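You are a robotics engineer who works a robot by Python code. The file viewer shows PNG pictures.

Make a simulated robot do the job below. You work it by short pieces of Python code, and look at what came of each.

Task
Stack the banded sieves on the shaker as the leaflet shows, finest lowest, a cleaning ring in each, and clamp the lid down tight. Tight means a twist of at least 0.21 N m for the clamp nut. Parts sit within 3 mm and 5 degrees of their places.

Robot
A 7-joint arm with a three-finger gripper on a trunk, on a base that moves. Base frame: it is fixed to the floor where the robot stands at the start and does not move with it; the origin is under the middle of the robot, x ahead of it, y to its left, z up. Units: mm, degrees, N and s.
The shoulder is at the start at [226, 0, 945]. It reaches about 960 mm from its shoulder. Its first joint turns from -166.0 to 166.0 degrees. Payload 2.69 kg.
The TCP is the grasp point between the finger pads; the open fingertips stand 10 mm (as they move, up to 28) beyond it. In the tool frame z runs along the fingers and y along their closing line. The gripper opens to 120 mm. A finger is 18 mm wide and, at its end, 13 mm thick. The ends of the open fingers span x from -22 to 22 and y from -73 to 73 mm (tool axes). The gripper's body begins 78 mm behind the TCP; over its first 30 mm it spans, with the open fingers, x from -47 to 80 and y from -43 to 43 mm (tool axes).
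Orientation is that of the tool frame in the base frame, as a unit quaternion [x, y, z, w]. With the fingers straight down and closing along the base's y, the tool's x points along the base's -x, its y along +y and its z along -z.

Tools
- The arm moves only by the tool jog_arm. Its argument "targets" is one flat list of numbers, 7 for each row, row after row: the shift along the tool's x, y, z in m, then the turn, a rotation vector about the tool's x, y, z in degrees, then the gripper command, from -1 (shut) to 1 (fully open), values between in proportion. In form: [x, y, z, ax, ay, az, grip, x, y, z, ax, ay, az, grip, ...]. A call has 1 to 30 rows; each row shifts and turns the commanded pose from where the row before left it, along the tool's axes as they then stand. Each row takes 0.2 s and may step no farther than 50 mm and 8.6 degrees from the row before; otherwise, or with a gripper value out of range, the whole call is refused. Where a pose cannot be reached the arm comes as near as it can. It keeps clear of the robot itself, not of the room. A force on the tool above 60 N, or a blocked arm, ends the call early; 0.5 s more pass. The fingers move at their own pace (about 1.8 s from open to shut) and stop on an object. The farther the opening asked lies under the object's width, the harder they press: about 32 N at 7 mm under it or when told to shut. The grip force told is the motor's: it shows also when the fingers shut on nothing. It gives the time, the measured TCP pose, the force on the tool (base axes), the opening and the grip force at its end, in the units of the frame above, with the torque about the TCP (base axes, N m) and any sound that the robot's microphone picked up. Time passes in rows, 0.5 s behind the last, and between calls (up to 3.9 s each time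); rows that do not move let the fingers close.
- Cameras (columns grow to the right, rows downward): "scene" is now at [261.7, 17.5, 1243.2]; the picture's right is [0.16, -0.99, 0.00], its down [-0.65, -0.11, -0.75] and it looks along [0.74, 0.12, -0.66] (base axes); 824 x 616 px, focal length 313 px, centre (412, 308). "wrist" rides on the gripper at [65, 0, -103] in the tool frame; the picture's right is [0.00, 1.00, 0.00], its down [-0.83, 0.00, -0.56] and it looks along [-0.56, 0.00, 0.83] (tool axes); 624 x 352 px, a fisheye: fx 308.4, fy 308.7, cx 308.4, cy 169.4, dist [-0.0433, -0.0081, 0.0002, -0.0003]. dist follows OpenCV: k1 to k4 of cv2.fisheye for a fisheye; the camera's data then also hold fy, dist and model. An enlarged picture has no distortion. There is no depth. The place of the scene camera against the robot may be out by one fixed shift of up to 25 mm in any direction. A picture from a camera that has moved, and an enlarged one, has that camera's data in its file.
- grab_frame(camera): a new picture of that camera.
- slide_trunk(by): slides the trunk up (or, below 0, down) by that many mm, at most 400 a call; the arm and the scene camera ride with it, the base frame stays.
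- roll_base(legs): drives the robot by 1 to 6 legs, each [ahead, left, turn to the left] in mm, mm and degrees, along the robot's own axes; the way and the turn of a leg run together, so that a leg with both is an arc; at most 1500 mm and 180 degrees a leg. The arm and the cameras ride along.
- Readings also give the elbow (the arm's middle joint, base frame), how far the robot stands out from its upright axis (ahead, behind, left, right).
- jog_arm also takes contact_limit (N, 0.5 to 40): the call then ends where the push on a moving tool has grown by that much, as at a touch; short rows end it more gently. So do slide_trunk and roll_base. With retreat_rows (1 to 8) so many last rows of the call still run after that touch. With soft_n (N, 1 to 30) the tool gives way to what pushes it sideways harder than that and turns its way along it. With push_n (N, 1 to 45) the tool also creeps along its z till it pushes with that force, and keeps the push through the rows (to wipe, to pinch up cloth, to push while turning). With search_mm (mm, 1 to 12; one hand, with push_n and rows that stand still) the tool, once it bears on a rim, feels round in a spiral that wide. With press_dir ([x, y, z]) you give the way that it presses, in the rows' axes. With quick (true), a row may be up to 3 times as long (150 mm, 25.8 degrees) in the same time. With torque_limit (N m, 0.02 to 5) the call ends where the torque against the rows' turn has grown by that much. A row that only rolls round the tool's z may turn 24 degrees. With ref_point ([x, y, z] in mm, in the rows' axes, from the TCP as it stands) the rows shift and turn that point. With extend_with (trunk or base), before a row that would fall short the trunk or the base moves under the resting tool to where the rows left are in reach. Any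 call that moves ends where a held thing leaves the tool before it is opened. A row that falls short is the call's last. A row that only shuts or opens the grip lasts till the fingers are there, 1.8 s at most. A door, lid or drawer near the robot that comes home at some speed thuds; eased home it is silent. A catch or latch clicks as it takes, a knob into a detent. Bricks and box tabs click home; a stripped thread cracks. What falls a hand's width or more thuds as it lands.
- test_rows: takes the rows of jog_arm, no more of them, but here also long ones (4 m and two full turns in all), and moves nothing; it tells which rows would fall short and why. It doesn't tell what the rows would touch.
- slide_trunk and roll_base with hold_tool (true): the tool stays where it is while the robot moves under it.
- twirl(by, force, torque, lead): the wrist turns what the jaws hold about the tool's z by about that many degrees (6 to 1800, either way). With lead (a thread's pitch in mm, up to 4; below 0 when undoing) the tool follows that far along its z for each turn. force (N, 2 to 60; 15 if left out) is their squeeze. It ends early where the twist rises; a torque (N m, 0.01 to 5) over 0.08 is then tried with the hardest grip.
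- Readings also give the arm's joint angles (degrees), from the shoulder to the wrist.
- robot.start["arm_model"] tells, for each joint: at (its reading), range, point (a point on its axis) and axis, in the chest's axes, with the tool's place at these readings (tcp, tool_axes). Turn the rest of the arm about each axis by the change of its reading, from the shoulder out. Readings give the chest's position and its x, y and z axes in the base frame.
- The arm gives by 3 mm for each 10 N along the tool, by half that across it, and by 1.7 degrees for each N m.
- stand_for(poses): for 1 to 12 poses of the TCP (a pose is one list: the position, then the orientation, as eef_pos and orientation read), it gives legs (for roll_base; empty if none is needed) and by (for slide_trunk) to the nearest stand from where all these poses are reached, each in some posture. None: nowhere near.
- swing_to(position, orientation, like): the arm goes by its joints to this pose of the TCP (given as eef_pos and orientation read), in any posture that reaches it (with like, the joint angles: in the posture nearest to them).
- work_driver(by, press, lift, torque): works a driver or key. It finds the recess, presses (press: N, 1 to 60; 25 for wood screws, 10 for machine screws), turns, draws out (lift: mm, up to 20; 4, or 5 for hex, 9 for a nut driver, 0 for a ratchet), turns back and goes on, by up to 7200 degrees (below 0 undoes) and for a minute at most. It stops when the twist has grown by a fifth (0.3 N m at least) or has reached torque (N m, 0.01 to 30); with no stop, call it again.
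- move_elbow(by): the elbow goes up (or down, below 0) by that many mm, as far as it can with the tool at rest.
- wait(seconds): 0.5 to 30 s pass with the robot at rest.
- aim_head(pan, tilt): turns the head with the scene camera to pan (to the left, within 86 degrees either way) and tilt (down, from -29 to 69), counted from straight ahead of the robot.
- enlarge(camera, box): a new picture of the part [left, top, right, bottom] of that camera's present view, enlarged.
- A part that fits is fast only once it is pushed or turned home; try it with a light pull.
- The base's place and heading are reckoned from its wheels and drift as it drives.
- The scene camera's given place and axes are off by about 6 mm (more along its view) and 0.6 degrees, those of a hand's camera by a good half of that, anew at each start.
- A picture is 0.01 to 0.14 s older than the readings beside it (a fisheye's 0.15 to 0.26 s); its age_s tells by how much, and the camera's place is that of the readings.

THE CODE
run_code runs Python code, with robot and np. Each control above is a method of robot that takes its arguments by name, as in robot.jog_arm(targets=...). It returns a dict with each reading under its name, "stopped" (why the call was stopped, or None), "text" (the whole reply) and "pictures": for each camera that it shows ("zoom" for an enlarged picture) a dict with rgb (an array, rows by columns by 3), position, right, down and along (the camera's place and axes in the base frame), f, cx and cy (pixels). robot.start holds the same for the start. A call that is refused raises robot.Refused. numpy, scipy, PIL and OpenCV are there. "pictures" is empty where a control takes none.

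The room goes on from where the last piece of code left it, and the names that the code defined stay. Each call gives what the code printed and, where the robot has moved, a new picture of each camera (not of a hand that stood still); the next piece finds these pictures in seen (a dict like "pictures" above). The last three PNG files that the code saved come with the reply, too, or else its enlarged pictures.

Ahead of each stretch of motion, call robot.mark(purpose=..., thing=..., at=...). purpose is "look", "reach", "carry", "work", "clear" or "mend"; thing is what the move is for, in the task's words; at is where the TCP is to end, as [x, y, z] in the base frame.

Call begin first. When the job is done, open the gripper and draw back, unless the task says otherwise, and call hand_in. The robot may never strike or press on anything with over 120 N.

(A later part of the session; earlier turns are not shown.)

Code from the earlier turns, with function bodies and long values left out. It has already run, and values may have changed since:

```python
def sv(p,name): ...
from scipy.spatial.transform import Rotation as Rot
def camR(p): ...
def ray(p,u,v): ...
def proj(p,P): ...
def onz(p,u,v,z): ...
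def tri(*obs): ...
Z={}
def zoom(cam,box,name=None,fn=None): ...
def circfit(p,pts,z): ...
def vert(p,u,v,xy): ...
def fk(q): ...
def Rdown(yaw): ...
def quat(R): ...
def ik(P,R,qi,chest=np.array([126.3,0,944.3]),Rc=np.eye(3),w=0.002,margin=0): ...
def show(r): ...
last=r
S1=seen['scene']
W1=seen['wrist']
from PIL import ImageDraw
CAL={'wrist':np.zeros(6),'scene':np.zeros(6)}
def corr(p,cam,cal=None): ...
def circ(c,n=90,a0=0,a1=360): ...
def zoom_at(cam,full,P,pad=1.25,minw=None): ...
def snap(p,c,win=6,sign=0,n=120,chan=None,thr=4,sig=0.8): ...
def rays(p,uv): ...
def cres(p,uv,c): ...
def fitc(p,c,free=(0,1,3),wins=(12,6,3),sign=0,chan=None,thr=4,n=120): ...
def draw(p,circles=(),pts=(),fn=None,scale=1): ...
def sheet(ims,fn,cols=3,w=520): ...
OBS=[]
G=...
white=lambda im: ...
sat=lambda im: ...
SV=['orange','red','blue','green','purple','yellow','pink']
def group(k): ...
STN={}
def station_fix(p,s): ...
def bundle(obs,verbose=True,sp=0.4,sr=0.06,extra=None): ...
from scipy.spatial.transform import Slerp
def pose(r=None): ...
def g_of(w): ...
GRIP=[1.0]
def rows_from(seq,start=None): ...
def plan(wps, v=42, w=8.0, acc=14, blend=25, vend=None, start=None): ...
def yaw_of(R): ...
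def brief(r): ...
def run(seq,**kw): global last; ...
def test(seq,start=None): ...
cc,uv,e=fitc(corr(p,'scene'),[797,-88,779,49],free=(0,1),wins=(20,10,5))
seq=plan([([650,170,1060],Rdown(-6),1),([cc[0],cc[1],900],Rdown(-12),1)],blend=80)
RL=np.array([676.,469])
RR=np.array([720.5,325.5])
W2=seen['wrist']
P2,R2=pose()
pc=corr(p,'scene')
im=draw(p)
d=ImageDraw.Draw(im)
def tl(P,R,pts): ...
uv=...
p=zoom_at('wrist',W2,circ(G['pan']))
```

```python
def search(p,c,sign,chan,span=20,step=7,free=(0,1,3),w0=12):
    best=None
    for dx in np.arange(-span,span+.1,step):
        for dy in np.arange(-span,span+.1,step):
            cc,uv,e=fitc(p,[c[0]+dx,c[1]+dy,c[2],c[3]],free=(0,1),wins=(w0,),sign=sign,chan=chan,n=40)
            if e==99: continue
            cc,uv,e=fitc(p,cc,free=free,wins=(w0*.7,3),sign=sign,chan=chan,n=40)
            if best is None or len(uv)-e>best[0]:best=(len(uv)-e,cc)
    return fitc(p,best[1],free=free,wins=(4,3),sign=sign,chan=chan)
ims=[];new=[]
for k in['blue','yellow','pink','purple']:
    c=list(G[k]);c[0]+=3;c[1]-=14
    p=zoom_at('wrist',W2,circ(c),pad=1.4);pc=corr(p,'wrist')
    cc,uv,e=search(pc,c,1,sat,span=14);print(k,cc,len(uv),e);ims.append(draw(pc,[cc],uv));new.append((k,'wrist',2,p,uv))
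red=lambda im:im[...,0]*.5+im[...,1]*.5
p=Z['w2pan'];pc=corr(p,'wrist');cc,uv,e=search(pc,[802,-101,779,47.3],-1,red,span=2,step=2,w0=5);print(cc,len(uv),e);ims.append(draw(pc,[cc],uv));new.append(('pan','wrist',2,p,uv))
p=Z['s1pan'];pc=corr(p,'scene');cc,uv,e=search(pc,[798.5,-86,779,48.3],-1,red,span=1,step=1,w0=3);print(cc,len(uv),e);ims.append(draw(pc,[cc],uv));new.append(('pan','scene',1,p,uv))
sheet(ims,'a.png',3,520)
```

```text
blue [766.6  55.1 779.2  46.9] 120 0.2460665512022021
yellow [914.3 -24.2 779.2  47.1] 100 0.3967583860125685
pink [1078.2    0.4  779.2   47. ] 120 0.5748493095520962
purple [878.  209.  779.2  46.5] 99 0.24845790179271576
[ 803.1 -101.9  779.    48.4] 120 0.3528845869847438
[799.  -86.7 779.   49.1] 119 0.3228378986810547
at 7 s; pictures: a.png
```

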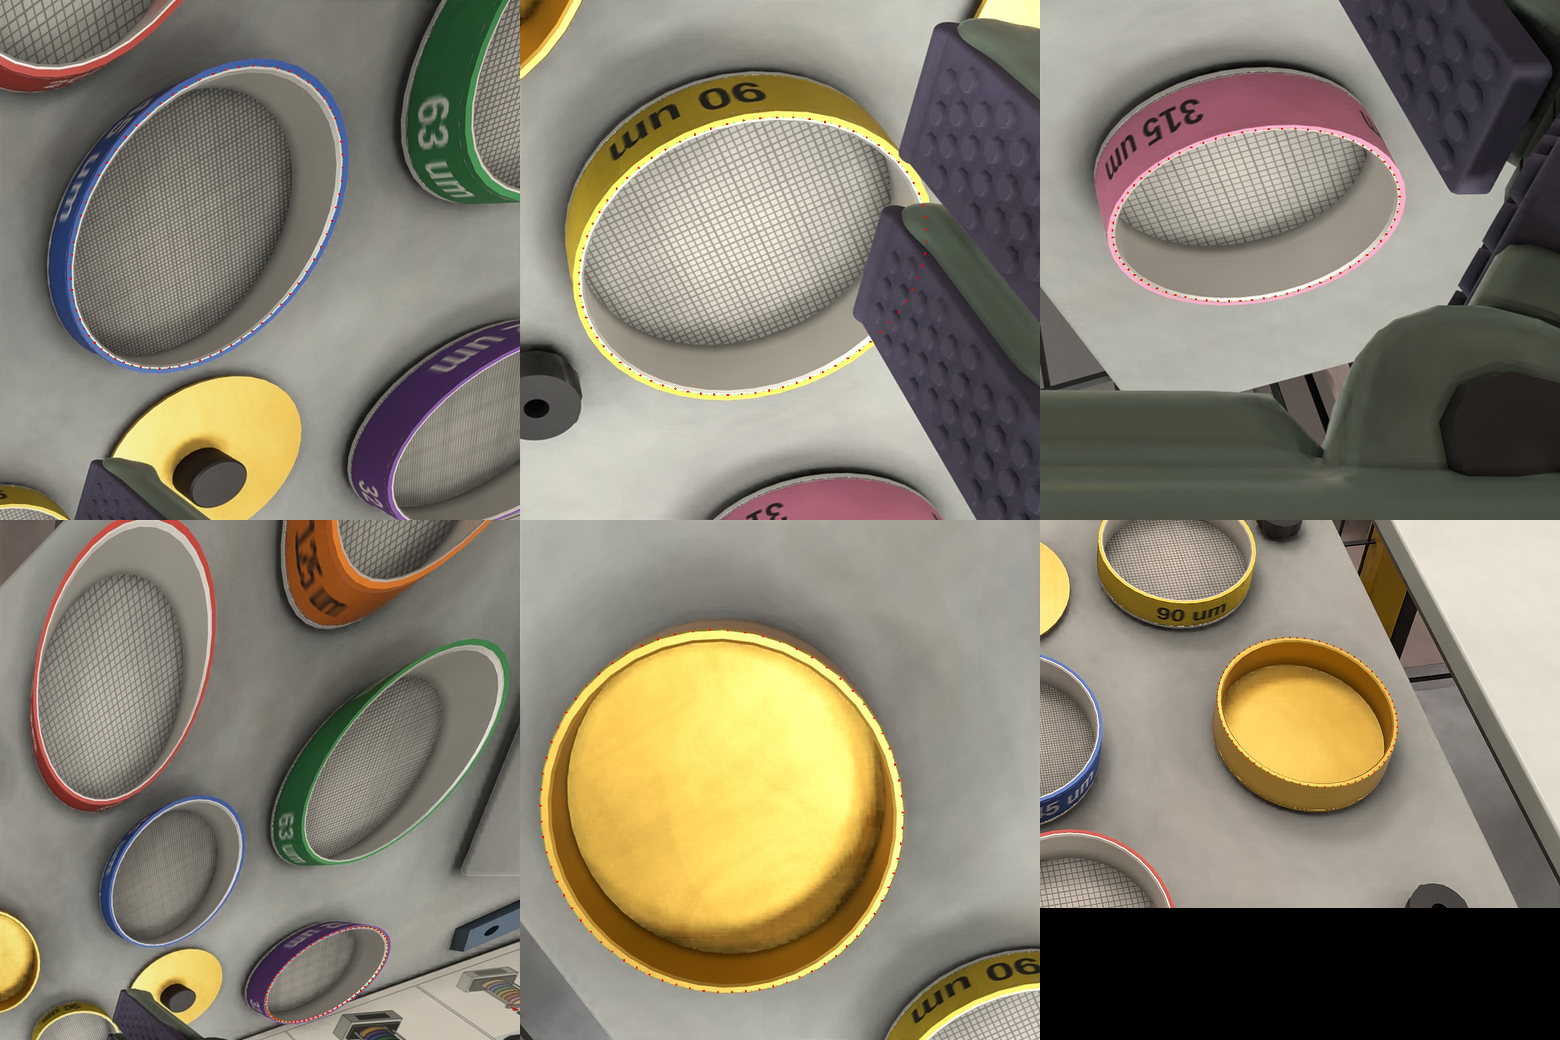

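```python
OBS+=new
pc=corr(p:=new[3][3],'wrist')
for k in['green','red']:
    c=list(G[k]);c[0]+=4;c[1]-=21;c[3]=46.7
    cc,uv,e=search(pc,c,1,sat,span=6,step=3);print(k,cc,len(uv),e)
    if len(uv)>70: OBS.append((k,'wrist',2,p,uv))
bundle(OBS)
print({k:np.round(v,2).tolist() for k,v in STN.items()})
```

```text
green [731.2 181.1 779.2  46.6] 120 0.30569511024591095
red [662.    8.3 779.2  46.9] 111 0.16707883917932778
wrist [-0.08, -1.36, -0.81, 0.17, -0.18, 0.16] sd [2.84, 2.84, 2.88, 0.05, 0.07, 0.09]
scene [7.61, 7.09, -10.13, 0.55, 0.48, -0.05] sd [2.65, 2.9, 2.66, 0.07, 0.1, 0.09]
seat [702.67, 396.29, 821.8, 55.57] sd [3.04, 3.06, 2.96, 0.09]
r1 [489.32, 424.35, 750.39, 19.88] sd [2.89, 2.89, 2.98, 0.03]
r2 [508.0, 366.93, 750.39, 19.88] sd [2.86, 2.87, 2.98, 0.03]
r3 [525.78, 309.84, 750.39, 19.88] sd [2.84, 2.85, 2.98, 0.03]
r4 [544.94, 232.02, 750.39, 19.88] sd [2.8, 2.82, 2.98, 0.03]
r5 [604.01, 274.09, 750.39, 19.88] sd [2.88, 2.9, 2.98, 0.03]
r6 [555.91, 433.72, 750.39, 19.88] sd [2.95, 2.95, 2.98, 0.03]
r7 [666.6, -81.07, 750.39, 19.88] sd [2.75, 2.81, 2.98, 0.03]
orange [602.12, 156.3, 767.92, 49.33] sd [2.8, 2.84, 2.97, 0.07]
red [656.75, 14.77, 767.92, 49.33] sd [2.78, 2.83, 2.97, 0.07]
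blue [766.74, 63.41, 767.92, 49.33] sd [2.9, 2.96, 2.97, 0.07]
green [730.24, 197.03, 767.92, 49.33] sd [2.94, 2.98, 2.97, 0.07]
purple [885.49, 225.84, 767.92, 49.33] sd [3.1, 3.16, 2.97, 0.07]
yellow [920.93, -20.93, 767.92, 49.33] sd [3.02, 3.1, 2.97, 0.07]
pink [1092.74, 3.94, 767.92, 49.33] sd [3.22, 3.31, 2.97, 0.07]
pan [803.9, -101.54, 767.8, 50.56] sd [2.87, 2.95, 2.98, 0.1]
rms [0.4, 0.36, 0.27, 0.22, 0.26, 0.2, 0.2, 0.22, 0.29, 0.31, 0.43, 0.25, 0.1, 0.21, 0.28, 0.21, 0.25, 0.35, 0.21, 0.19, 0.33, 0.38, 0.16, 0.26, 0.36, 0.25, 0.22, 0.24, 0.27, 0.29, 0.32, 0.23, 0.19]
{('scene', 1): [-0.01, -0.01, 0.0, -0.0, -0.01, -0.0], ('wrist', 1): [0.05, -0.19, 0.5, -0.16, -0.08, 0.01], ('wrist', 2): [-0.04, 0.2, -0.5, 0.17, 0.05, -0.02]}
at 7 s; pictures: none, as the robot has not moved
```

```python
bundle(OBS,sr=0.15,sp=0.5,verbose=False);print(CAL,{k:np.round(G[k],1).tolist() for k in('seat','pan','r1','purple')})
p=Z['hand2'];pc=corr(p,'scene');im=draw(p);d=ImageDraw.Draw(im)
for z in(-78,-145):
    uv=proj(pc,tl(P2,R2,[(35,-43,z),(35,43,z),(-35,43,z),(-35,-43,z),(35,-43,z)]));d.line([tuple(x) for x in uv],fill=(255,0,0))
def armpts(r):
    _,_,pts,axs=fk(r['joint angles']);Rc=np.array(r['chest axes']).T;return np.array(r['chest position'])+pts@Rc.T,axs@Rc.T
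pts,axs=armpts(last);a6=axs[5];b=np.cross(a6,[0,0,1])
for s in(-38,38):
    uv=proj(pc,[pts[5]+s*a6+34*(np.cos(a)*b+np.sin(a)*np.array([0,0,1])) for a in np.linspace(0,6.29,40)]);d.line([tuple(x) for x in uv],fill=(0,255,255))
uv=proj(pc,[pts[5]-55*a6,pts[5]+55*a6]);d.line([tuple(x) for x in uv],fill=(0,255,0))
for q in[(0,-73,10),(0,73,10),(0,-60,10),(0,60,10),(65,0,-103),(80,0,-103)]:
    u,v=proj(pc,tl(P2,R2,[q]))[0];d.ellipse([u-2,v-2,u+2,v+2],fill=(255,255,0))
im.save('a.png')
C=lambda k,cam:corr(Z[k],cam)
f=824/624
print('Ltop',tri((C('s1rodL','scene'),285*f,201*f),(C('w1rodL','wrist'),926-624,346)))
print('Lcol',tri((C('s1rodL','scene'),327*f,260*f),(C('w1rodL','wrist'),878-624,218)))
print('Rcol',tri((C('s1rodR','scene'),324*f,(882-624)*f),(C('w1rodR','wrist'),979-624,863-624)))
zp=G['seat'][2]-3
print('feet',onz(C('w1seat','wrist'),583,254,zp),onz(C('w1seat','wrist'),46,397,zp),onz(C('s1seat','scene'),108,345,zp),onz(C('s1seat','scene'),591,291,zp))
print('holes',tri((C('w1bar','wrist'),129,355),(C('s1seat','scene'),658,95)),tri((C('w1bar','wrist'),488,236),(C('s1seat','scene'),268,164)))
```

```text
{'wrist': array([ 0.3, -0.8, -0.5,  0.2, -0.1,  0.1]), 'scene': array([ 7.5,  6.4, -9.5,  0.5,  0.4, -0.1])} {'seat': [703.2, 396.6, 821.9, 55.5], 'pan': [804.6, -101.1, 768.0, 50.5], 'r1': [489.9, 424.5, 750.6, 19.9], 'purple': [886.0, 226.2, 768.1, 49.3]}
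Ltop (array([ 680.6,  472.5, 1065.7]), [0.2, 0.2])
Lcol (array([ 680.1,  472.6, 1041.4]), [0.3, 0.3])
Rcol (array([ 725.6,  323.5, 1041.8]), [0.3, 0.3])
feet [678.6 472.5 818.9] [725.  323.8 818.9] [679.4 471.2 818.9] [726.  322.9 818.9]
holes (array([876.9, 388.5, 745.7]), [0.1, 0.1]) (array([812.1, 529.7, 748.2]), [0.1, 0.1])
at 7 s; pictures: a.png
```

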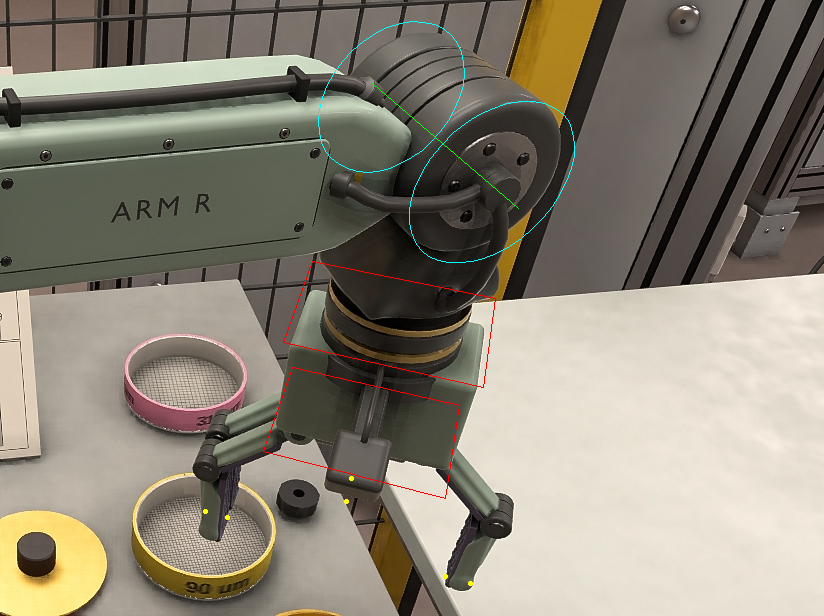

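```python
YP=67
robot.mark(purpose='reach',thing='pan',at=[804.5,-101,768])
r=run(plan([([804.5,-101,812],Rdown(YP),1)]))
W3=seen['wrist']
```

```text
t 9.9 P [803.5 -99.2 811.6] yaw 66.9 zaxis [-0.19, -0.13] w 120.1 gf 0.0 F [0.3, -0.6, 0.5] T [0.02, -0.02, 0.03] 
  q [-43.4, 107.3, 99.9, 113.1, -102.7, -74.5, -133.4] elbow [636.6, 206.5, 1135.9] chest [258.5, -5.8, 1036.2] stopped: None
  >> joints allow a turn about the tool's z of: [300.0, -40.0]
at 10 s; pictures: scene, wrist
```

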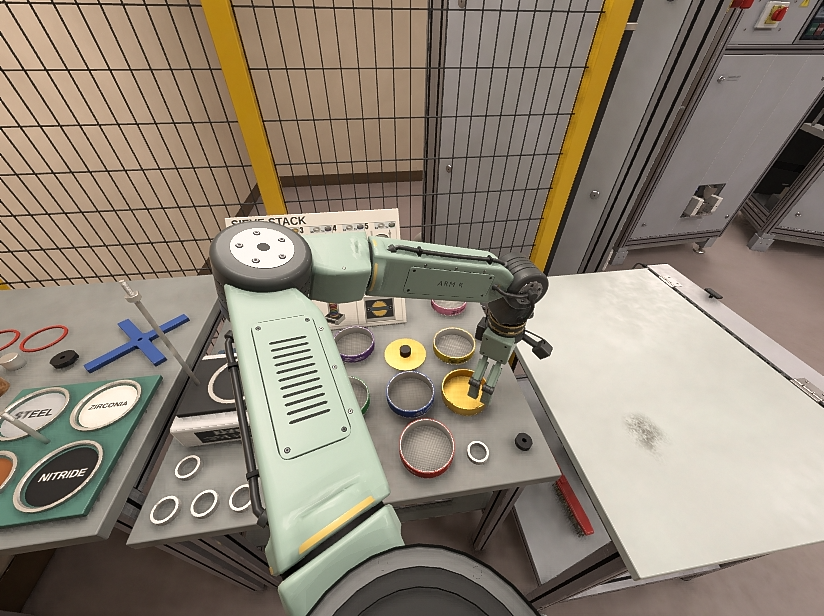

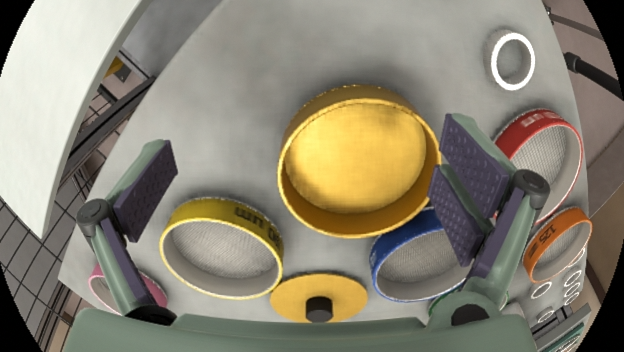

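```python
S3=seen['scene']
print(onz(corr(W3,'wrist'),358,168,768),onz(corr(S3,'scene'),465,387,768))
c=[*onz(corr(W3,'wrist'),360,160,768)[:2],768,50.5]
ims=[];new=[]
p=zoom_at('wrist',W3,circ(c),pad=1.2);pc=corr(p,'wrist');Z['w3pan']=p
cc,uv,e=search(pc,c,-1,red,span=6,step=3,w0=6,free=(0,1));print('pan',cc,len(uv),e);ims.append(draw(pc,[cc],uv));pan3=(cc,uv)
for k in['blue','yellow','red','r7']:
    c=G[k];p=zoom_at('wrist',W3,circ(c),pad=1.2);pc=corr(p,'wrist')
    cc,uv,e=search(pc,c,1 if k in SV else -1,sat if k in SV else white,span=4,step=4);print(k,cc,np.array(G[k]),len(uv),e);ims.append(draw(pc,[cc],uv));new.append((k,'wrist',3,p,uv))
ims.append(draw(zoom('scene',[380,310,560,480])))
sheet(ims,'a.png',3,520)
```

```text
[896.  -60.1 768. ] [793.5 -50.4 768. ]
Traceback (most recent call last):
  File "code22", line 7, in <module>
    cc,uv,e=search(pc,c,-1,red,span=6,step=3,w0=6,free=(0,1));print('pan',cc,len(uv),e);ims.append(draw(pc,[cc],uv));pan3=(cc,uv)
            ~~~~~~^^^^^^^^^^^^^^^^^^^^^^^^^^^^^^^^^^^^^^^^^^^
  File "code18", line 10, in search
    return fitc(p,best[1],free=free,wins=(4,3),sign=sign,chan=chan)
                  ~~~~^^^
TypeError: 'NoneType' object is not subscriptable
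at 10 s; pictures: 077_zoom.png
```

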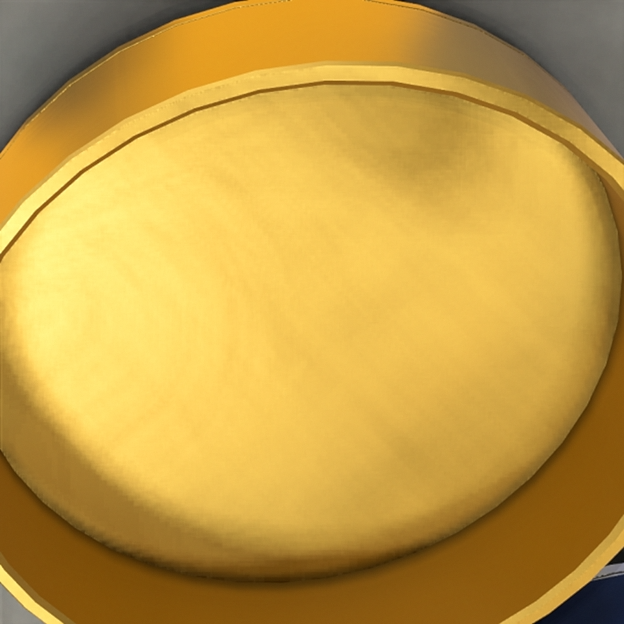

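```python
W3=seen['wrist'];S3=seen['scene'];print(W3['position'])
c=[*onz(corr(W3,'wrist'),360,162,768)[:2],768,50.5];print(c)
ims=[];new=[]
p=zoom_at('wrist',W3,circ(c),pad=1.2);pc=corr(p,'wrist');Z['w3pan']=p
cc,uv,e=search(pc,c,-1,red,span=6,step=3,w0=6,free=(0,1));print('pan',cc,len(uv),e);ims.append(draw(pc,[cc],uv));pan3=(cc,uv)
for k in['blue','yellow','red','r7']:
    c=G[k];p=zoom_at('wrist',W3,circ(c),pad=1.2);pc=corr(p,'wrist')
    cc,uv,e=search(pc,c,1 if k in SV else -1,sat if k in SV else white,span=4,step=4);print(k,cc,np.array(G[k]),len(uv),e);ims.append(draw(pc,[cc],uv));new.append((k,'wrist',3,p,uv))
ims.append(draw(zoom('scene',[380,310,560,480])))
sheet(ims,'a.png',3,520)
```

```text
[ 778.5 -160.7  915.5]
[np.float64(786.7510184378042), np.float64(-64.17735511323082), 768, 50.5]
pan [789.5 -60.2 768.   50.5] 16 0.5316751375902998
blue [759.7  63.6 768.1  49.7] [767.4  63.8 768.1  49.3] 78 0.21408112592007483
yellow [916.7 -15.  768.1  49. ] [921.5 -20.5 768.1  49.3] 120 0.401961844493284
red [652.5  10.5 768.1  49.5] [657.5  15.1 768.1  49.3] 77 0.27812968837961743
r7 [666.2 -84.9 750.6  19.9] [667.4 -80.7 750.6  19.9] 119 0.2512827733802816
at 10 s; pictures: a.png
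```

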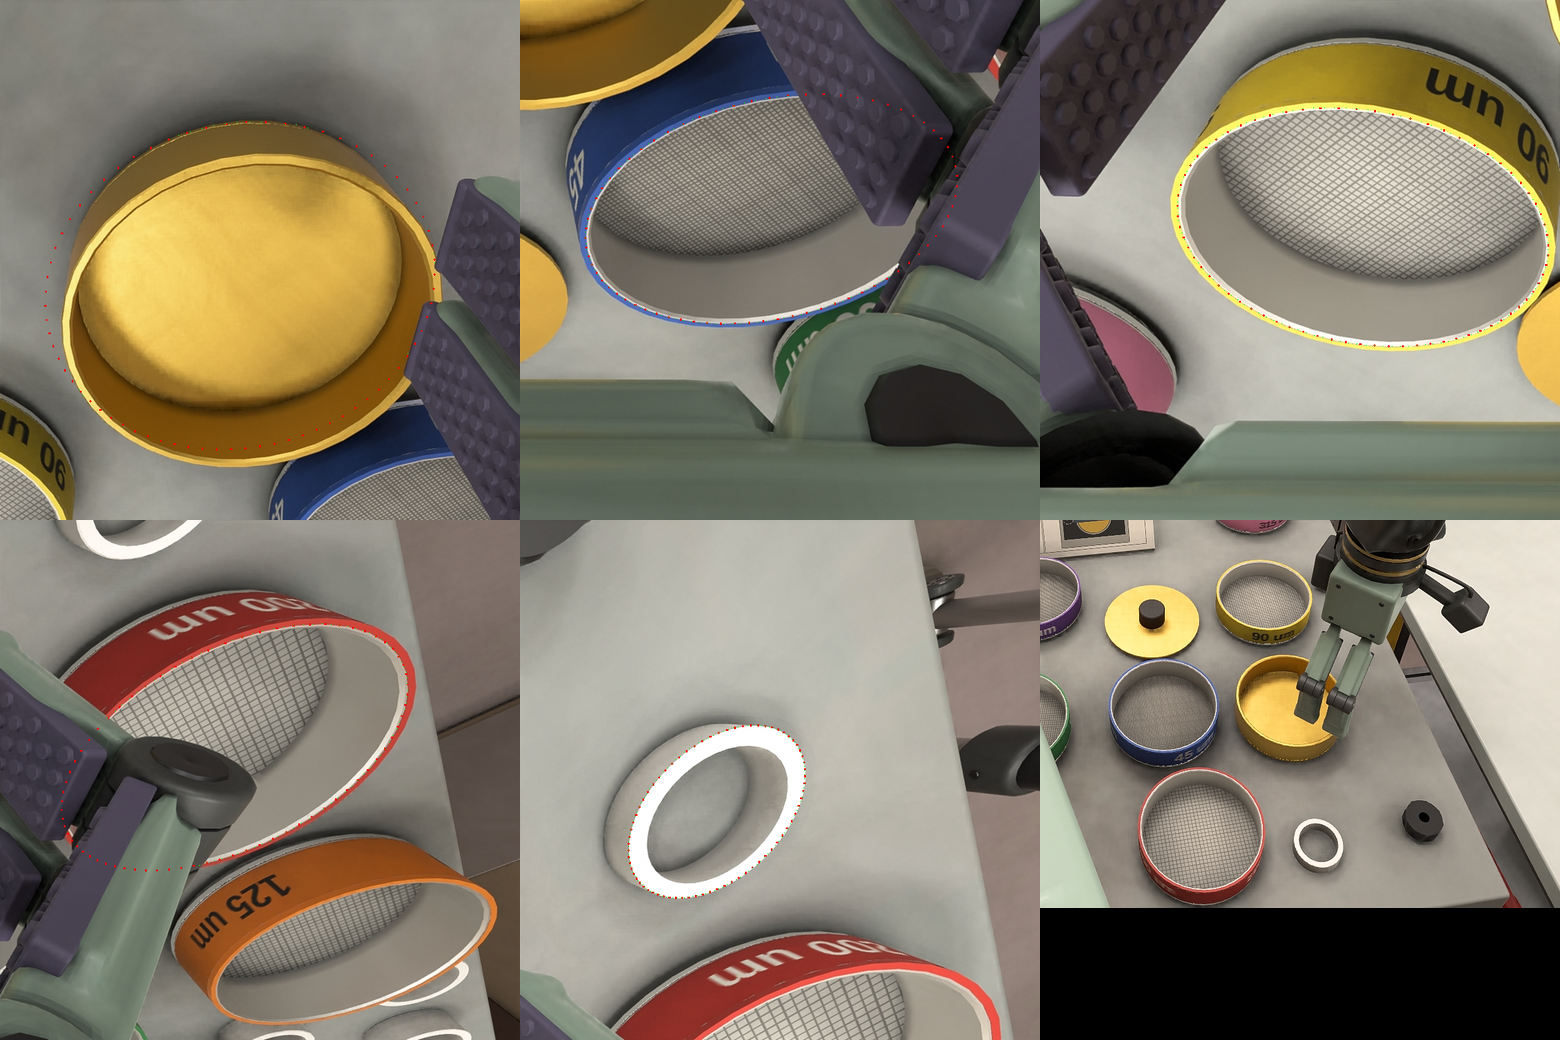

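```python
p=Z['w3pan'];print(p['position'],p['right'],W3['right'],p['age_s'],W3['age_s']);pc=corr(p,'wrist')
cf=circfit(pc,[(75,400),(300,185),(527,330),(280,560),(130,260),(440,220)],768);print(cf)
cc,uv,e=fitc(pc,[*cf[0],768,cf[1]],wins=(8,5,3),sign=-1,chan=red);print(cc,len(uv),e);i1=draw(pc,[cc],uv)
G['pan2']=list(cc);new.append(('pan2','wrist',3,p,uv))
p=zoom_at('scene',S3,circ(cc));pc=corr(p,'scene')
cc,uv,e=search(pc,[cc[0]+3,cc[1],768,50.5],-1,red,span=4,step=2,w0=3);print(cc,len(uv),e);i2=draw(pc,[cc],uv);new.append(('pan2','scene',3,p,uv))
for k in['blue','red','r7']:
    p=zoom_at('scene',S3,circ(G[k]));pc=corr(p,'scene');cc,uv,e=fitc(pc,G[k],wins=(8,5,3),sign=1 if k in SV else -1,chan=sat if k in SV else white);print(k,cc,len(uv),e);new.append((k,'scene',3,p,uv))
sheet([i1,i2],'a.png',2,700)
import copy
bundle(OBS+new,sr=0.5,sp=0.5)
print({k:np.round(v,2).tolist() for k,v in STN.items()})
```

```text
[ 778.5 -160.7  915.5] [-0.9  0.4  0. ] [-0.9  0.4  0. ] 0.233 0.233
(array([789.4, -52. ]), np.float64(50.33580398197133), array([-0.5,  0.4,  0.3,  0.1,  0.5, -0.8]))
[789.  -51.7 768.   50.3] 89 0.3336488485768342
[791.3 -52.  768.   50.5] 87 0.3745417145004586
blue [767.   64.  768.1  49.5] 120 0.11668394478216611
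red [657.1  15.4 768.1  49.3] 120 0.16216359147911122
r7 [667.  -80.4 750.6  19.9] 120 0.22774162366416226
wrist [1.57, -0.11, 0.04, 0.14, -0.37, 0.42] sd [0.61, 1.7, 2.44, 0.22, 0.22, 0.23]
scene [7.12, 5.54, -8.54, 0.38, 0.26, -0.06] sd [1.01, 2.29, 2.11, 0.31, 0.31, 0.31]
seat [703.97, 398.15, 821.39, 55.6] sd [0.71, 0.68, 2.94, 0.08]
r1 [490.36, 425.94, 750.04, 19.91] sd [0.82, 0.84, 2.95, 0.03]
r2 [509.15, 368.48, 750.04, 19.91] sd [0.77, 0.79, 2.95, 0.03]
r3 [527.02, 311.34, 750.04, 19.91] sd [0.72, 0.75, 2.95, 0.03]
r4 [546.31, 233.5, 750.04, 19.91] sd [0.67, 0.7, 2.95, 0.03]
r5 [605.36, 275.68, 750.04, 19.91] sd [0.66, 0.67, 2.95, 0.03]
r6 [557.01, 435.38, 750.04, 19.91] sd [0.79, 0.79, 2.95, 0.03]
r7 [668.45, -79.7, 750.04, 19.91] sd [0.6, 0.61, 2.95, 0.03]
orange [603.69, 157.78, 767.43, 49.37] sd [0.62, 0.64, 2.94, 0.06]
red [658.61, 16.17, 767.43, 49.37] sd [0.58, 0.6, 2.94, 0.06]
blue [768.54, 65.02, 767.43, 49.37] sd [0.54, 0.54, 2.94, 0.06]
green [731.84, 198.74, 767.43, 49.37] sd [0.58, 0.58, 2.94, 0.06]
purple [887.12, 227.8, 767.43, 49.37] sd [0.59, 0.56, 2.94, 0.06]
yellow [922.85, -19.13, 767.43, 49.37] sd [0.55, 0.55, 2.94, 0.06]
pink [1094.7, 6.0, 767.43, 49.37] sd [0.64, 0.63, 2.94, 0.06]
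pan [805.91, -99.94, 767.31, 50.55] sd [0.58, 0.57, 2.96, 0.09]
pan2 [792.9, -51.13, 767.44, 50.49] sd [0.55, 0.55, 2.95, 0.07]
rms [0.42, 0.37, 0.27, 0.21, 0.24, 0.21, 0.22, 0.23, 0.33, 0.29, 0.45, 0.22, 0.1, 0.2, 0.24, 0.17, 0.23, 0.33, 0.22, 0.18, 0.31, 0.35, 0.19, 0.32, 0.36, 0.24, 0.28, 0.22, 0.19, 0.29, 0.34, 0.21, 0.22, 0.24, 0.22, 0.37, 0.33, 0.11, 0.37, 0.39, 0.16, 0.22]
{('scene', 1): [-0.2, -0.02, 0.07, -0.09, -0.16, -0.08], ('wrist', 1): [-0.07, -0.13, 0.46, -0.17, -0.02, 0.41], ('wrist', 2): [0.1, 0.14, -1.04, 0.24, 0.06, 0.39], ('wrist', 3): [-0.01, 0.01, 0.58, -0.27, -0.1, -1.93], ('scene', 3): [0.18, 0.0, -0.07, -0.09, -0.13, -0.07]}
at 10 s; pictures: a.png
```

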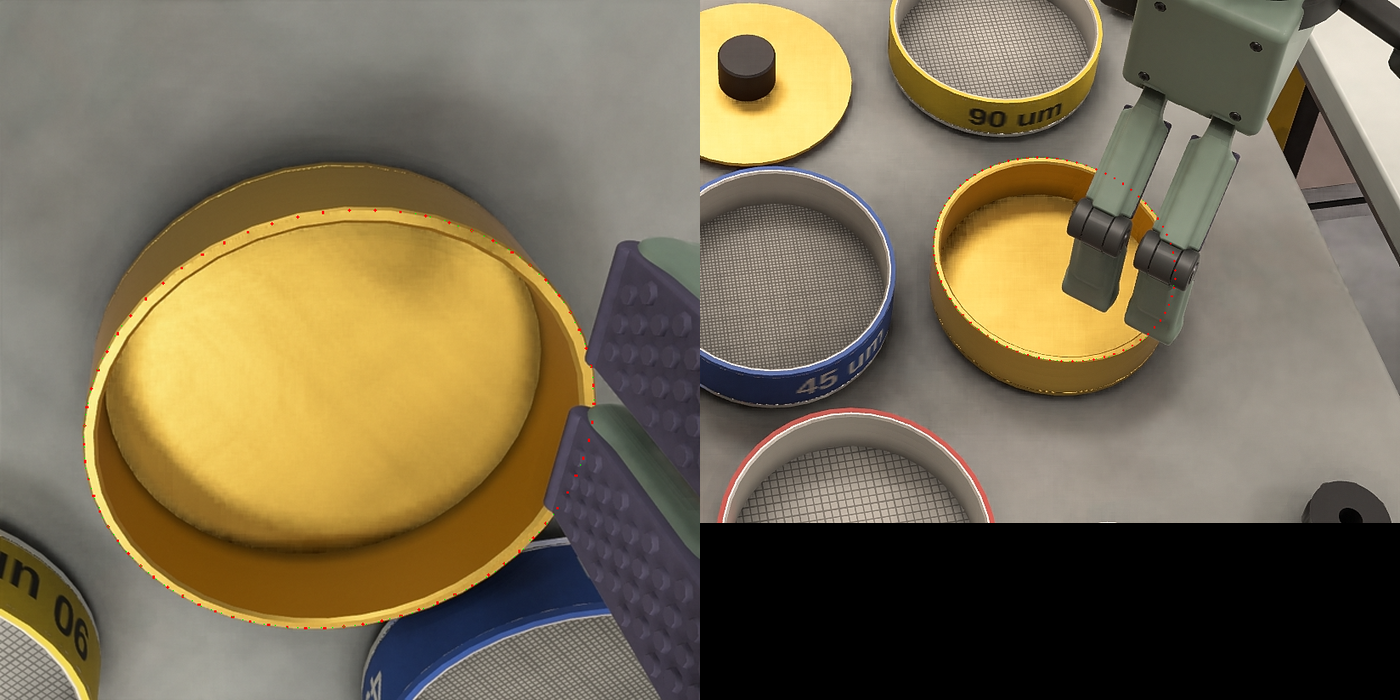

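```python
def settle(s=0.5):
    global last
    last=robot.wait(seconds=s);return last
def grab(cam): return robot.grab_frame(camera=cam)['pictures'][cam]
def chk(W):
    for k in['yellow','r7']:
        c=G[k];p=zoom_at('wrist',W,circ(c),pad=1.2);pc=corr(p,'wrist')
        cc,uv,e=search(pc,c,1 if k in SV else -1,sat if k in SV else white,span=4,step=4);print(k,cc,np.array(G[k]),len(uv),e,p['age_s'],p['position'])
chk(grab('wrist'))
brief(settle())
chk(grab('wrist'))
```

```text
yellow [917.5 -13.7 767.4  49.3] [922.9 -19.1 767.4  49.4] 120 0.4103602114892371 0.233 [ 778.5 -160.7  915.5]
r7 [665.5 -82.6 750.   20. ] [668.4 -79.7 750.   19.9] 120 0.2495745909403144 0.233 [ 778.5 -160.7  915.5]
t 10.4 P [803.6 -99.1 811.7] yaw 66.7 zaxis [-0.16, 0.03] w 120.1 gf 0.0 F [-0.7, 0.5, -0.8] T [0.02, 0.03, -0.01] 
  q [-43.4, 107.3, 99.9, 113.1, -102.7, -74.5, -133.3] elbow [631.8, 208.7, 1134.3] chest [258.6, -5.8, 1036.2] stopped: None
  >> mean force: [-0.27, -0.25, 0.01]
yellow [922.4 -15.6 767.4  49.9] [922.9 -19.1 767.4  49.4] 120 0.3566113135762872 0.21 [ 778.4 -160.5  915.5]
r7 [664.9 -75.2 750.   20.2] [668.4 -79.7 750.   19.9] 120 0.22148454609380958 0.21 [ 778.4 -160.5  915.5]
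at 10 s; pictures: scene, wrist, 090_zoom.png, 093_zoom.png, 094_zoom.png
```

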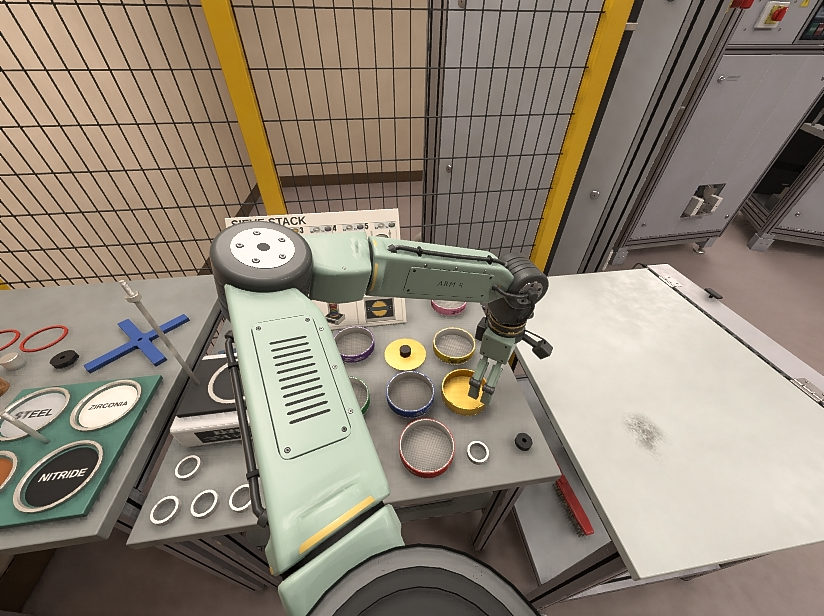

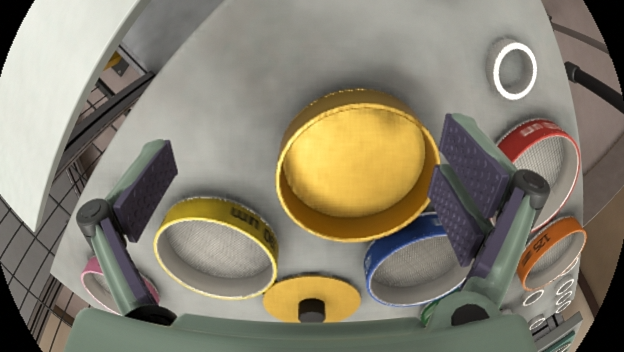

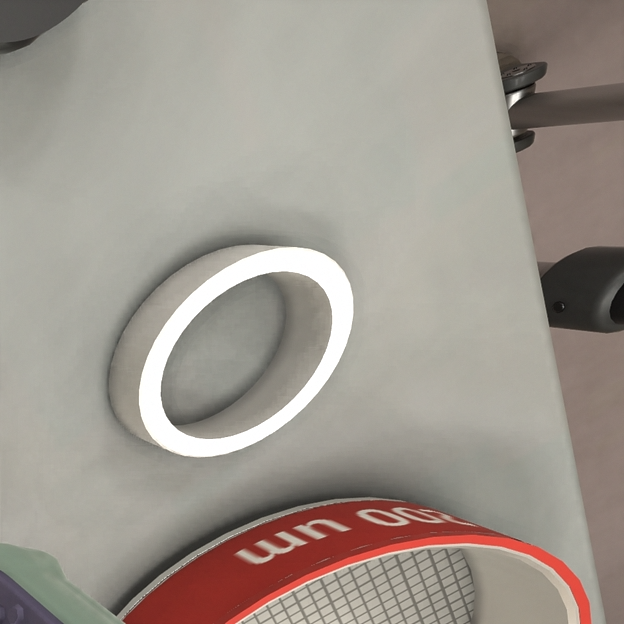

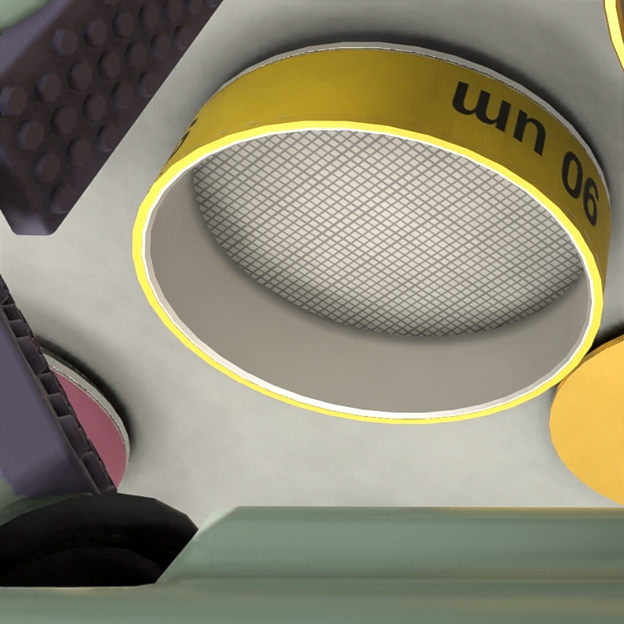

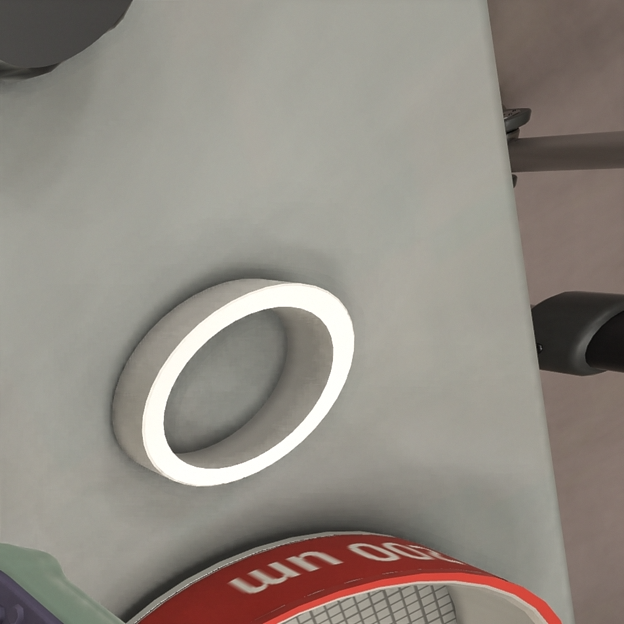

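```python
import inspect
SPRI={('wrist',2):(3,.6),('wrist',3):(3,2),('wrist',1):(.7,.1)}
def bundle(obs,verbose=True,sp=0.4,sr=0.08,extra=None,only=None):
    names={};x0=[]
    def add(n,v):
        if n not in names: names[n]=len(x0);x0.append(float(v))
        return names[n]
    for cam in('wrist','scene'):
        for i in range(6): add((cam,i),CAL[cam][i])
    idx=[];sts=[]
    for k,cam,st,p,uv in obs:
        zn,rn=group(k);fi=[add((k,0),G[k][0]),add((k,1),G[k][1]),add(zn,G[k][2]),add(rn,G[k][3])]
        si=[add((cam,st,i),0) for i in range(6)]
        if (cam,st) not in sts: sts.append((cam,st))
        idx.append((fi,[names[(cam,i)] for i in range(6)],si))
    x0=np.array(x0)
    sub=[uv[::max(1,len(uv)//24)] for *_,uv in obs]
    def rob(x,j):
        k,cam,st,p,uv=obs[j];fi,ci,si=idx[j]
        return cres(station_fix(corr(p,cam,x[ci]),x[si]),sub[j],x[fi])/1.0
    pri=np.zeros(len(x0))
    for cam,(a,b) in dict(wrist=(3.,.35),scene=(12.,.6)).items():
        for i in range(6): pri[names[(cam,i)]]=1/(a if i<3 else b)
    for cam,st in sts:
        a,b=SPRI.get((cam,st),(sp,sr))
        for i in range(6): pri[names[(cam,st,i)]]=1/(a if i<3 else b)
    x=x0.copy()
    for it in range(5):
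        H=np.diag(pri**2+1e-8);g=pri**2*x;tot=[]
        for j in range(len(obs)):
            ii=sum(idx[j],[]);e=rob(x,j);J=np.zeros((len(e),len(ii)))
            for m,i in enumerate(ii):
                y=x.copy();y[i]+=1e-3;J[:,m]=(rob(y,j)-e)/1e-3
            w=1/(1+(e/2)**2) if it>1 else np.ones(len(e))
            H[np.ix_(ii,ii)]+=J.T@(J*w[:,None]);g[ii]+=J.T@(w*e);tot.append(np.sqrt(np.mean(e**2)))
        if extra:
            for n,(v,s) in extra.items():
                if n in names: i=names[n];H[i,i]+=1/s**2;g[i]+=(x[i]-v)/s**2
        x=x-np.linalg.solve(H,g)
    sd=np.sqrt(np.diag(np.linalg.inv(H)))
    for cam in('wrist','scene'):
        ii=[names[(cam,i)] for i in range(6)];CAL[cam]=x[ii]
        if verbose: print(cam,np.round(x[ii],2).tolist(),'sd',np.round(sd[ii],2).tolist())
    done=set()
    for j,(k,*_) in enumerate(obs):
        G[k]=list(x[idx[j][0]])
        if verbose and k not in done and (only is None or k in only): done.add(k);print(k,np.round(G[k],2).tolist(),'sd',np.round(sd[idx[j][0]],2).tolist())
    for cam,st in sts: STN[(cam,st)]=x[[names[(cam,st,i)] for i in range(6)]]
    if verbose: print('rms max',round(max(tot),2),obs[int(np.argmax(tot))][:3],{k:np.round(STN[k],2).tolist() for k in sts[-3:]})
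def edge(k):
    if k in SV or k.startswith('st_'): return 1,sat
    if k.startswith('pan'): return -1,red
    return -1,white
def observe(cam,full,st,keys,span=4,minn=50,store=True,pad=1.2,c0=None):
    ims=[];out={}
    for k in keys:
        c=G[k];uv=proj(corr(full,cam),[c[:3]])[0];H,Wd=full['rgb'].shape[:2]
        if not(0<uv[0]<Wd and 0<uv[1]<H): print(k,'out of view');continue
        p=zoom_at(cam,full,circ(c),pad=pad);pc=corr(p,cam);sg,ch=edge(k)
        try: cc,uv,e=search(pc,c,sg,ch,span=span,step=span/2,w0=8 if not k.startswith('pan') else 5)
        except TypeError: print(k,'no fit');continue
        ok=len(uv)>=minn and abs(cc[3]-c[3])<1.0
        print(k,cam,cc,'was',np.array(c),len(uv),round(e,2),'' if ok else 'DROPPED');ims.append(draw(pc,[cc],uv));out[k]=cc
        if ok and store: OBS.append((k,cam,st,p,uv))
    return ims,out
OBS+=new
W4=seen['wrist']
ims,_=observe('wrist',W4,4,['pan2','yellow','r7','blue','red','orange'],span=6)
sheet(ims,'a.png',3,450)
bundle(OBS)
```

```text
pan2 wrist [791.1 -45.8 767.4  50.1] was [792.9 -51.1 767.4  50.5] 61 0.54 
yellow wrist [922.4 -15.6 767.4  49.9] was [922.9 -19.1 767.4  49.4] 120 0.36 
r7 wrist [664.9 -75.2 750.   20.2] was [668.4 -79.7 750.   19.9] 120 0.22 
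blue wrist [766.7  71.4 767.4  50.4] was [768.5  65.  767.4  49.4] 84 0.24 DROPPED
red wrist [655.2  22.4 767.4  50.2] was [658.6  16.2 767.4  49.4] 74 0.21 
orange wrist [599.8 166.7 767.4  49.7] was [603.7 157.8 767.4  49.4] 120 0.2 
wrist [0.02, 0.06, 0.07, 0.12, -0.24, -0.02] sd [1.67, 2.0, 2.53, 0.07, 0.11, 0.16]
scene [6.88, 5.24, -6.54, 0.5, 0.3, -0.16] sd [2.24, 2.38, 2.68, 0.07, 0.15, 0.13]
seat [702.83, 396.83, 823.62, 55.25] sd [1.11, 1.2, 2.97, 0.14]
r1 [490.52, 424.14, 752.69, 19.78] sd [1.5, 1.77, 2.99, 0.05]
r2 [509.28, 367.05, 752.69, 19.78] sd [1.42, 1.7, 2.99, 0.05]
r3 [527.14, 310.31, 752.69, 19.78] sd [1.36, 1.64, 2.99, 0.05]
r4 [546.43, 232.97, 752.69, 19.78] sd [1.32, 1.59, 2.99, 0.05]
r5 [605.03, 274.99, 752.69, 19.78] sd [1.21, 1.43, 2.99, 0.05]
r6 [556.73, 433.61, 752.69, 19.78] sd [1.38, 1.59, 2.99, 0.05]
r7 [668.32, -78.02, 752.69, 19.78] sd [1.55, 1.54, 2.99, 0.05]
orange [603.54, 157.83, 770.02, 49.04] sd [1.26, 1.46, 2.98, 0.12]
red [658.34, 17.22, 770.02, 49.04] sd [1.37, 1.44, 2.98, 0.12]
blue [767.46, 65.94, 770.02, 49.04] sd [1.14, 1.16, 2.98, 0.12]
green [730.8, 198.73, 770.02, 49.04] sd [1.02, 1.13, 2.98, 0.12]
purple [885.03, 227.87, 770.02, 49.04] sd [0.83, 0.83, 2.98, 0.12]
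yellow [920.88, -17.44, 770.02, 49.04] sd [1.2, 1.07, 2.98, 0.12]
pink [1091.57, 7.84, 770.02, 49.04] sd [1.17, 1.05, 2.98, 0.12]
pan [804.83, -97.87, 769.92, 50.21] sd [1.47, 1.33, 3.0, 0.14]
pan2 [791.86, -49.07, 770.02, 49.92] sd [1.35, 1.27, 2.99, 0.13]
rms max 3.56 ('pan2', 'wrist', 4) {('wrist', 3): [-2.14, 2.86, 2.04, -0.22, 0.05, -2.25], ('scene', 3): [0.21, -0.05, -0.1, -0.0, 0.01, 0.02], ('wrist', 4): [0.04, -0.04, -0.14, 0.0, 0.0, -0.04]}
at 10 s; pictures: a.png
```

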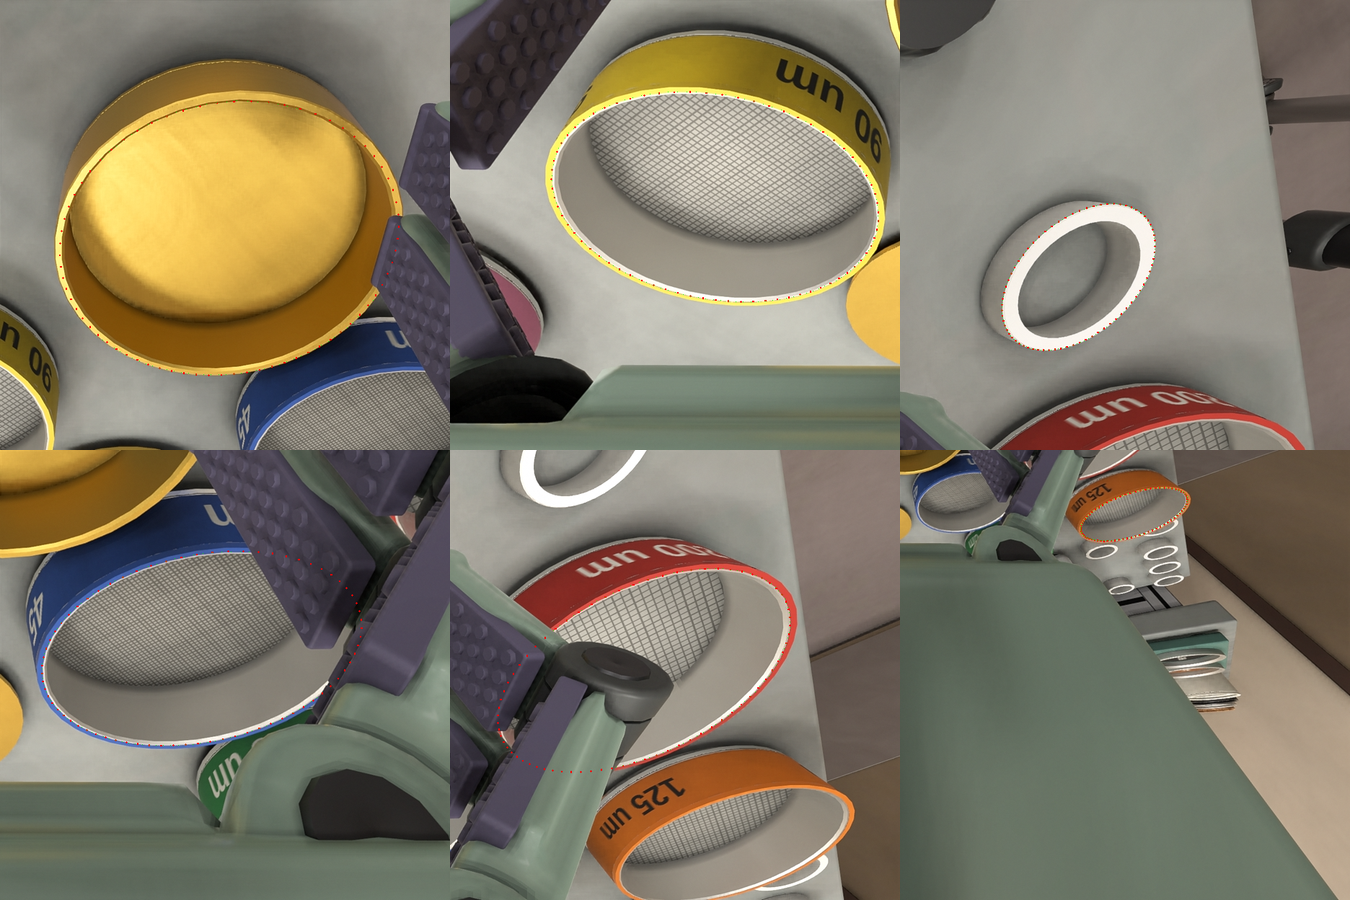

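```python
OBS=[o for o in OBS if o[:3]!=('pan2','wrist',4)]
bundle(OBS,only=['pan2','seat'])
x,y=G['pan2'][:2]
robot.mark(purpose='reach',thing='pan',at=[x,y,769])
seq=plan([([x,y,803],Rdown(YP),1),([x,y,769],None,1,20)],blend=16)
Pg=seq[-1][0]
seq+=[(Pg,Rdown(YP),1),(Pg,Rdown(YP),g_of(92))]
r=run(seq);brief(settle())
```

```text
wrist [-0.08, -0.01, 0.02, 0.16, -0.24, -0.03] sd [1.67, 2.01, 2.53, 0.07, 0.11, 0.16]
scene [6.95, 5.5, -6.84, 0.51, 0.32, -0.14] sd [2.24, 2.38, 2.69, 0.07, 0.15, 0.13]
seat [702.81, 396.71, 823.42, 55.27] sd [1.11, 1.2, 2.97, 0.14]
pan2 [791.8, -49.75, 769.78, 50.18] sd [1.36, 1.28, 2.99, 0.13]
rms max 0.57 ('orange', 'wrist', 4) {('wrist', 3): [-2.38, 2.57, 1.94, -0.19, 0.02, -2.28], ('scene', 3): [0.12, 0.01, -0.08, -0.0, 0.0, 0.01], ('wrist', 4): [0.05, -0.04, -0.12, -0.03, 0.01, -0.03]}
t 12.6 P [792.  -49.4 768.4] yaw 67.2 zaxis [0.03, -0.25] w 101.6 gf 28.8 F [-0.3, -0.5, -1.1] T [-0.02, -0.03, -0.01] 
  q [-50.1, 104.4, 104.3, 116.8, -96.9, -70.9, -131.1] elbow [610.2, 241.7, 1114.0] chest [259.2, -5.3, 1035.3] stopped: None
  >> mean force: [0.11, -0.12, 0.29]
  >> joints allow a turn about the tool's z of: [300.0, -40.0]
t 13.1 P [792.  -49.5 768.4] yaw 67.2 zaxis [0.03, -0.25] w 101.6 gf 28.2 F [-0.6, 0.4, 0.9] T [-0.11, -0.06, 0.03] 
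  q [-50.1, 104.4, 104.3, 116.8, -96.9, -70.9, -131.1] elbow [610.2, 241.7, 1114.0] chest [259.2, -5.3, 1035.3] stopped: None
  >> mean force: [-0.01, -0.25, 0.63]
at 13 s; pictures: scene, wrist
```

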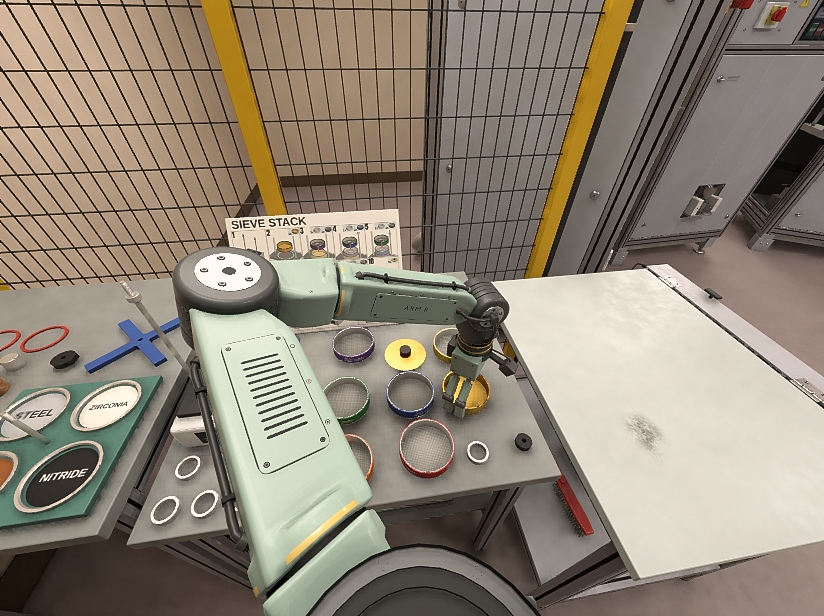

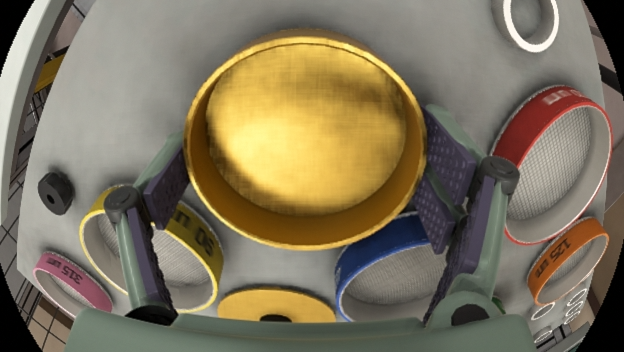

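```python
W5=seen['wrist'];P5,R5=pose()
ims,_=observe('wrist',W5,5,['red','pink','orange','blue','yellow'],span=4,minn=60)
p=zoom('wrist',[165,0,450,285]);pc=corr(p,'wrist');Z['w5pan']=p
cc,uv,e=search(pc,[792,-49.5,769.8,50.2],-1,red,span=3,step=1.5,w0=4);print(cc,len(uv),e);ims.append(draw(pc,[cc],uv))
print('free z',fitc(pc,cc,free=(0,1,2,3),wins=(3,),sign=-1,chan=red)[0])
print('in tool',(cc[:3]-P5)@R5)
sheet(ims,'a.png',3,520)
draw(pc,[cc],uv,'b.png',scale=2)
bundle(OBS,only=['pan2','seat','r1','purple'])
```

```text
red wrist [661.   15.4 769.8  47.2] was [658.2  17.  769.8  49.1] 105 0.19 DROPPED
pink wrist [1086.8    6.6  769.8   48. ] was [1091.6    7.5  769.8   49.1] 79 0.13 DROPPED
orange wrist [607.6 153.6 769.8  47.6] was [603.4 157.6 769.8  49.1] 120 0.29 DROPPED
blue wrist [767.8  64.3 769.8  48.4] was [767.4  65.7 769.8  49.1] 41 0.15 DROPPED
yellow wrist [918.5 -17.8 769.8  48.1] was [920.9 -17.8 769.8  49.1] 91 0.21 
[794.3 -50.1 769.8  49.2] 107 0.36616381163417905
free z [1072.7  561.4 -268.8  558.7]
in tool [-0.3 -2.3 -1.4]
wrist [0.83, -1.64, -0.99, 0.15, -0.3, 0.02] sd [1.58, 1.94, 2.51, 0.06, 0.11, 0.15]
scene [6.57, 6.69, -9.14, 0.51, 0.35, -0.12] sd [2.14, 2.35, 2.61, 0.07, 0.15, 0.13]
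seat [701.59, 397.75, 822.32, 55.45] sd [1.01, 1.12, 2.95, 0.13]
r1 [488.52, 425.32, 751.14, 19.86] sd [1.36, 1.68, 2.96, 0.05]
purple [884.37, 227.99, 768.5, 49.23] sd [0.79, 0.77, 2.96, 0.11]
pan2 [790.63, -50.26, 768.5, 50.36] sd [1.32, 1.18, 2.96, 0.12]
rms max 0.58 ('orange', 'wrist', 4) {('scene', 3): [0.11, 0.01, -0.08, -0.0, 0.0, 0.01], ('wrist', 4): [0.28, 0.48, -0.81, -0.03, 0.03, -0.01], ('wrist', 5): [-0.22, -0.57, 0.66, 0.0, -0.04, -0.05]}
at 13 s; pictures: a.png, b.png
```

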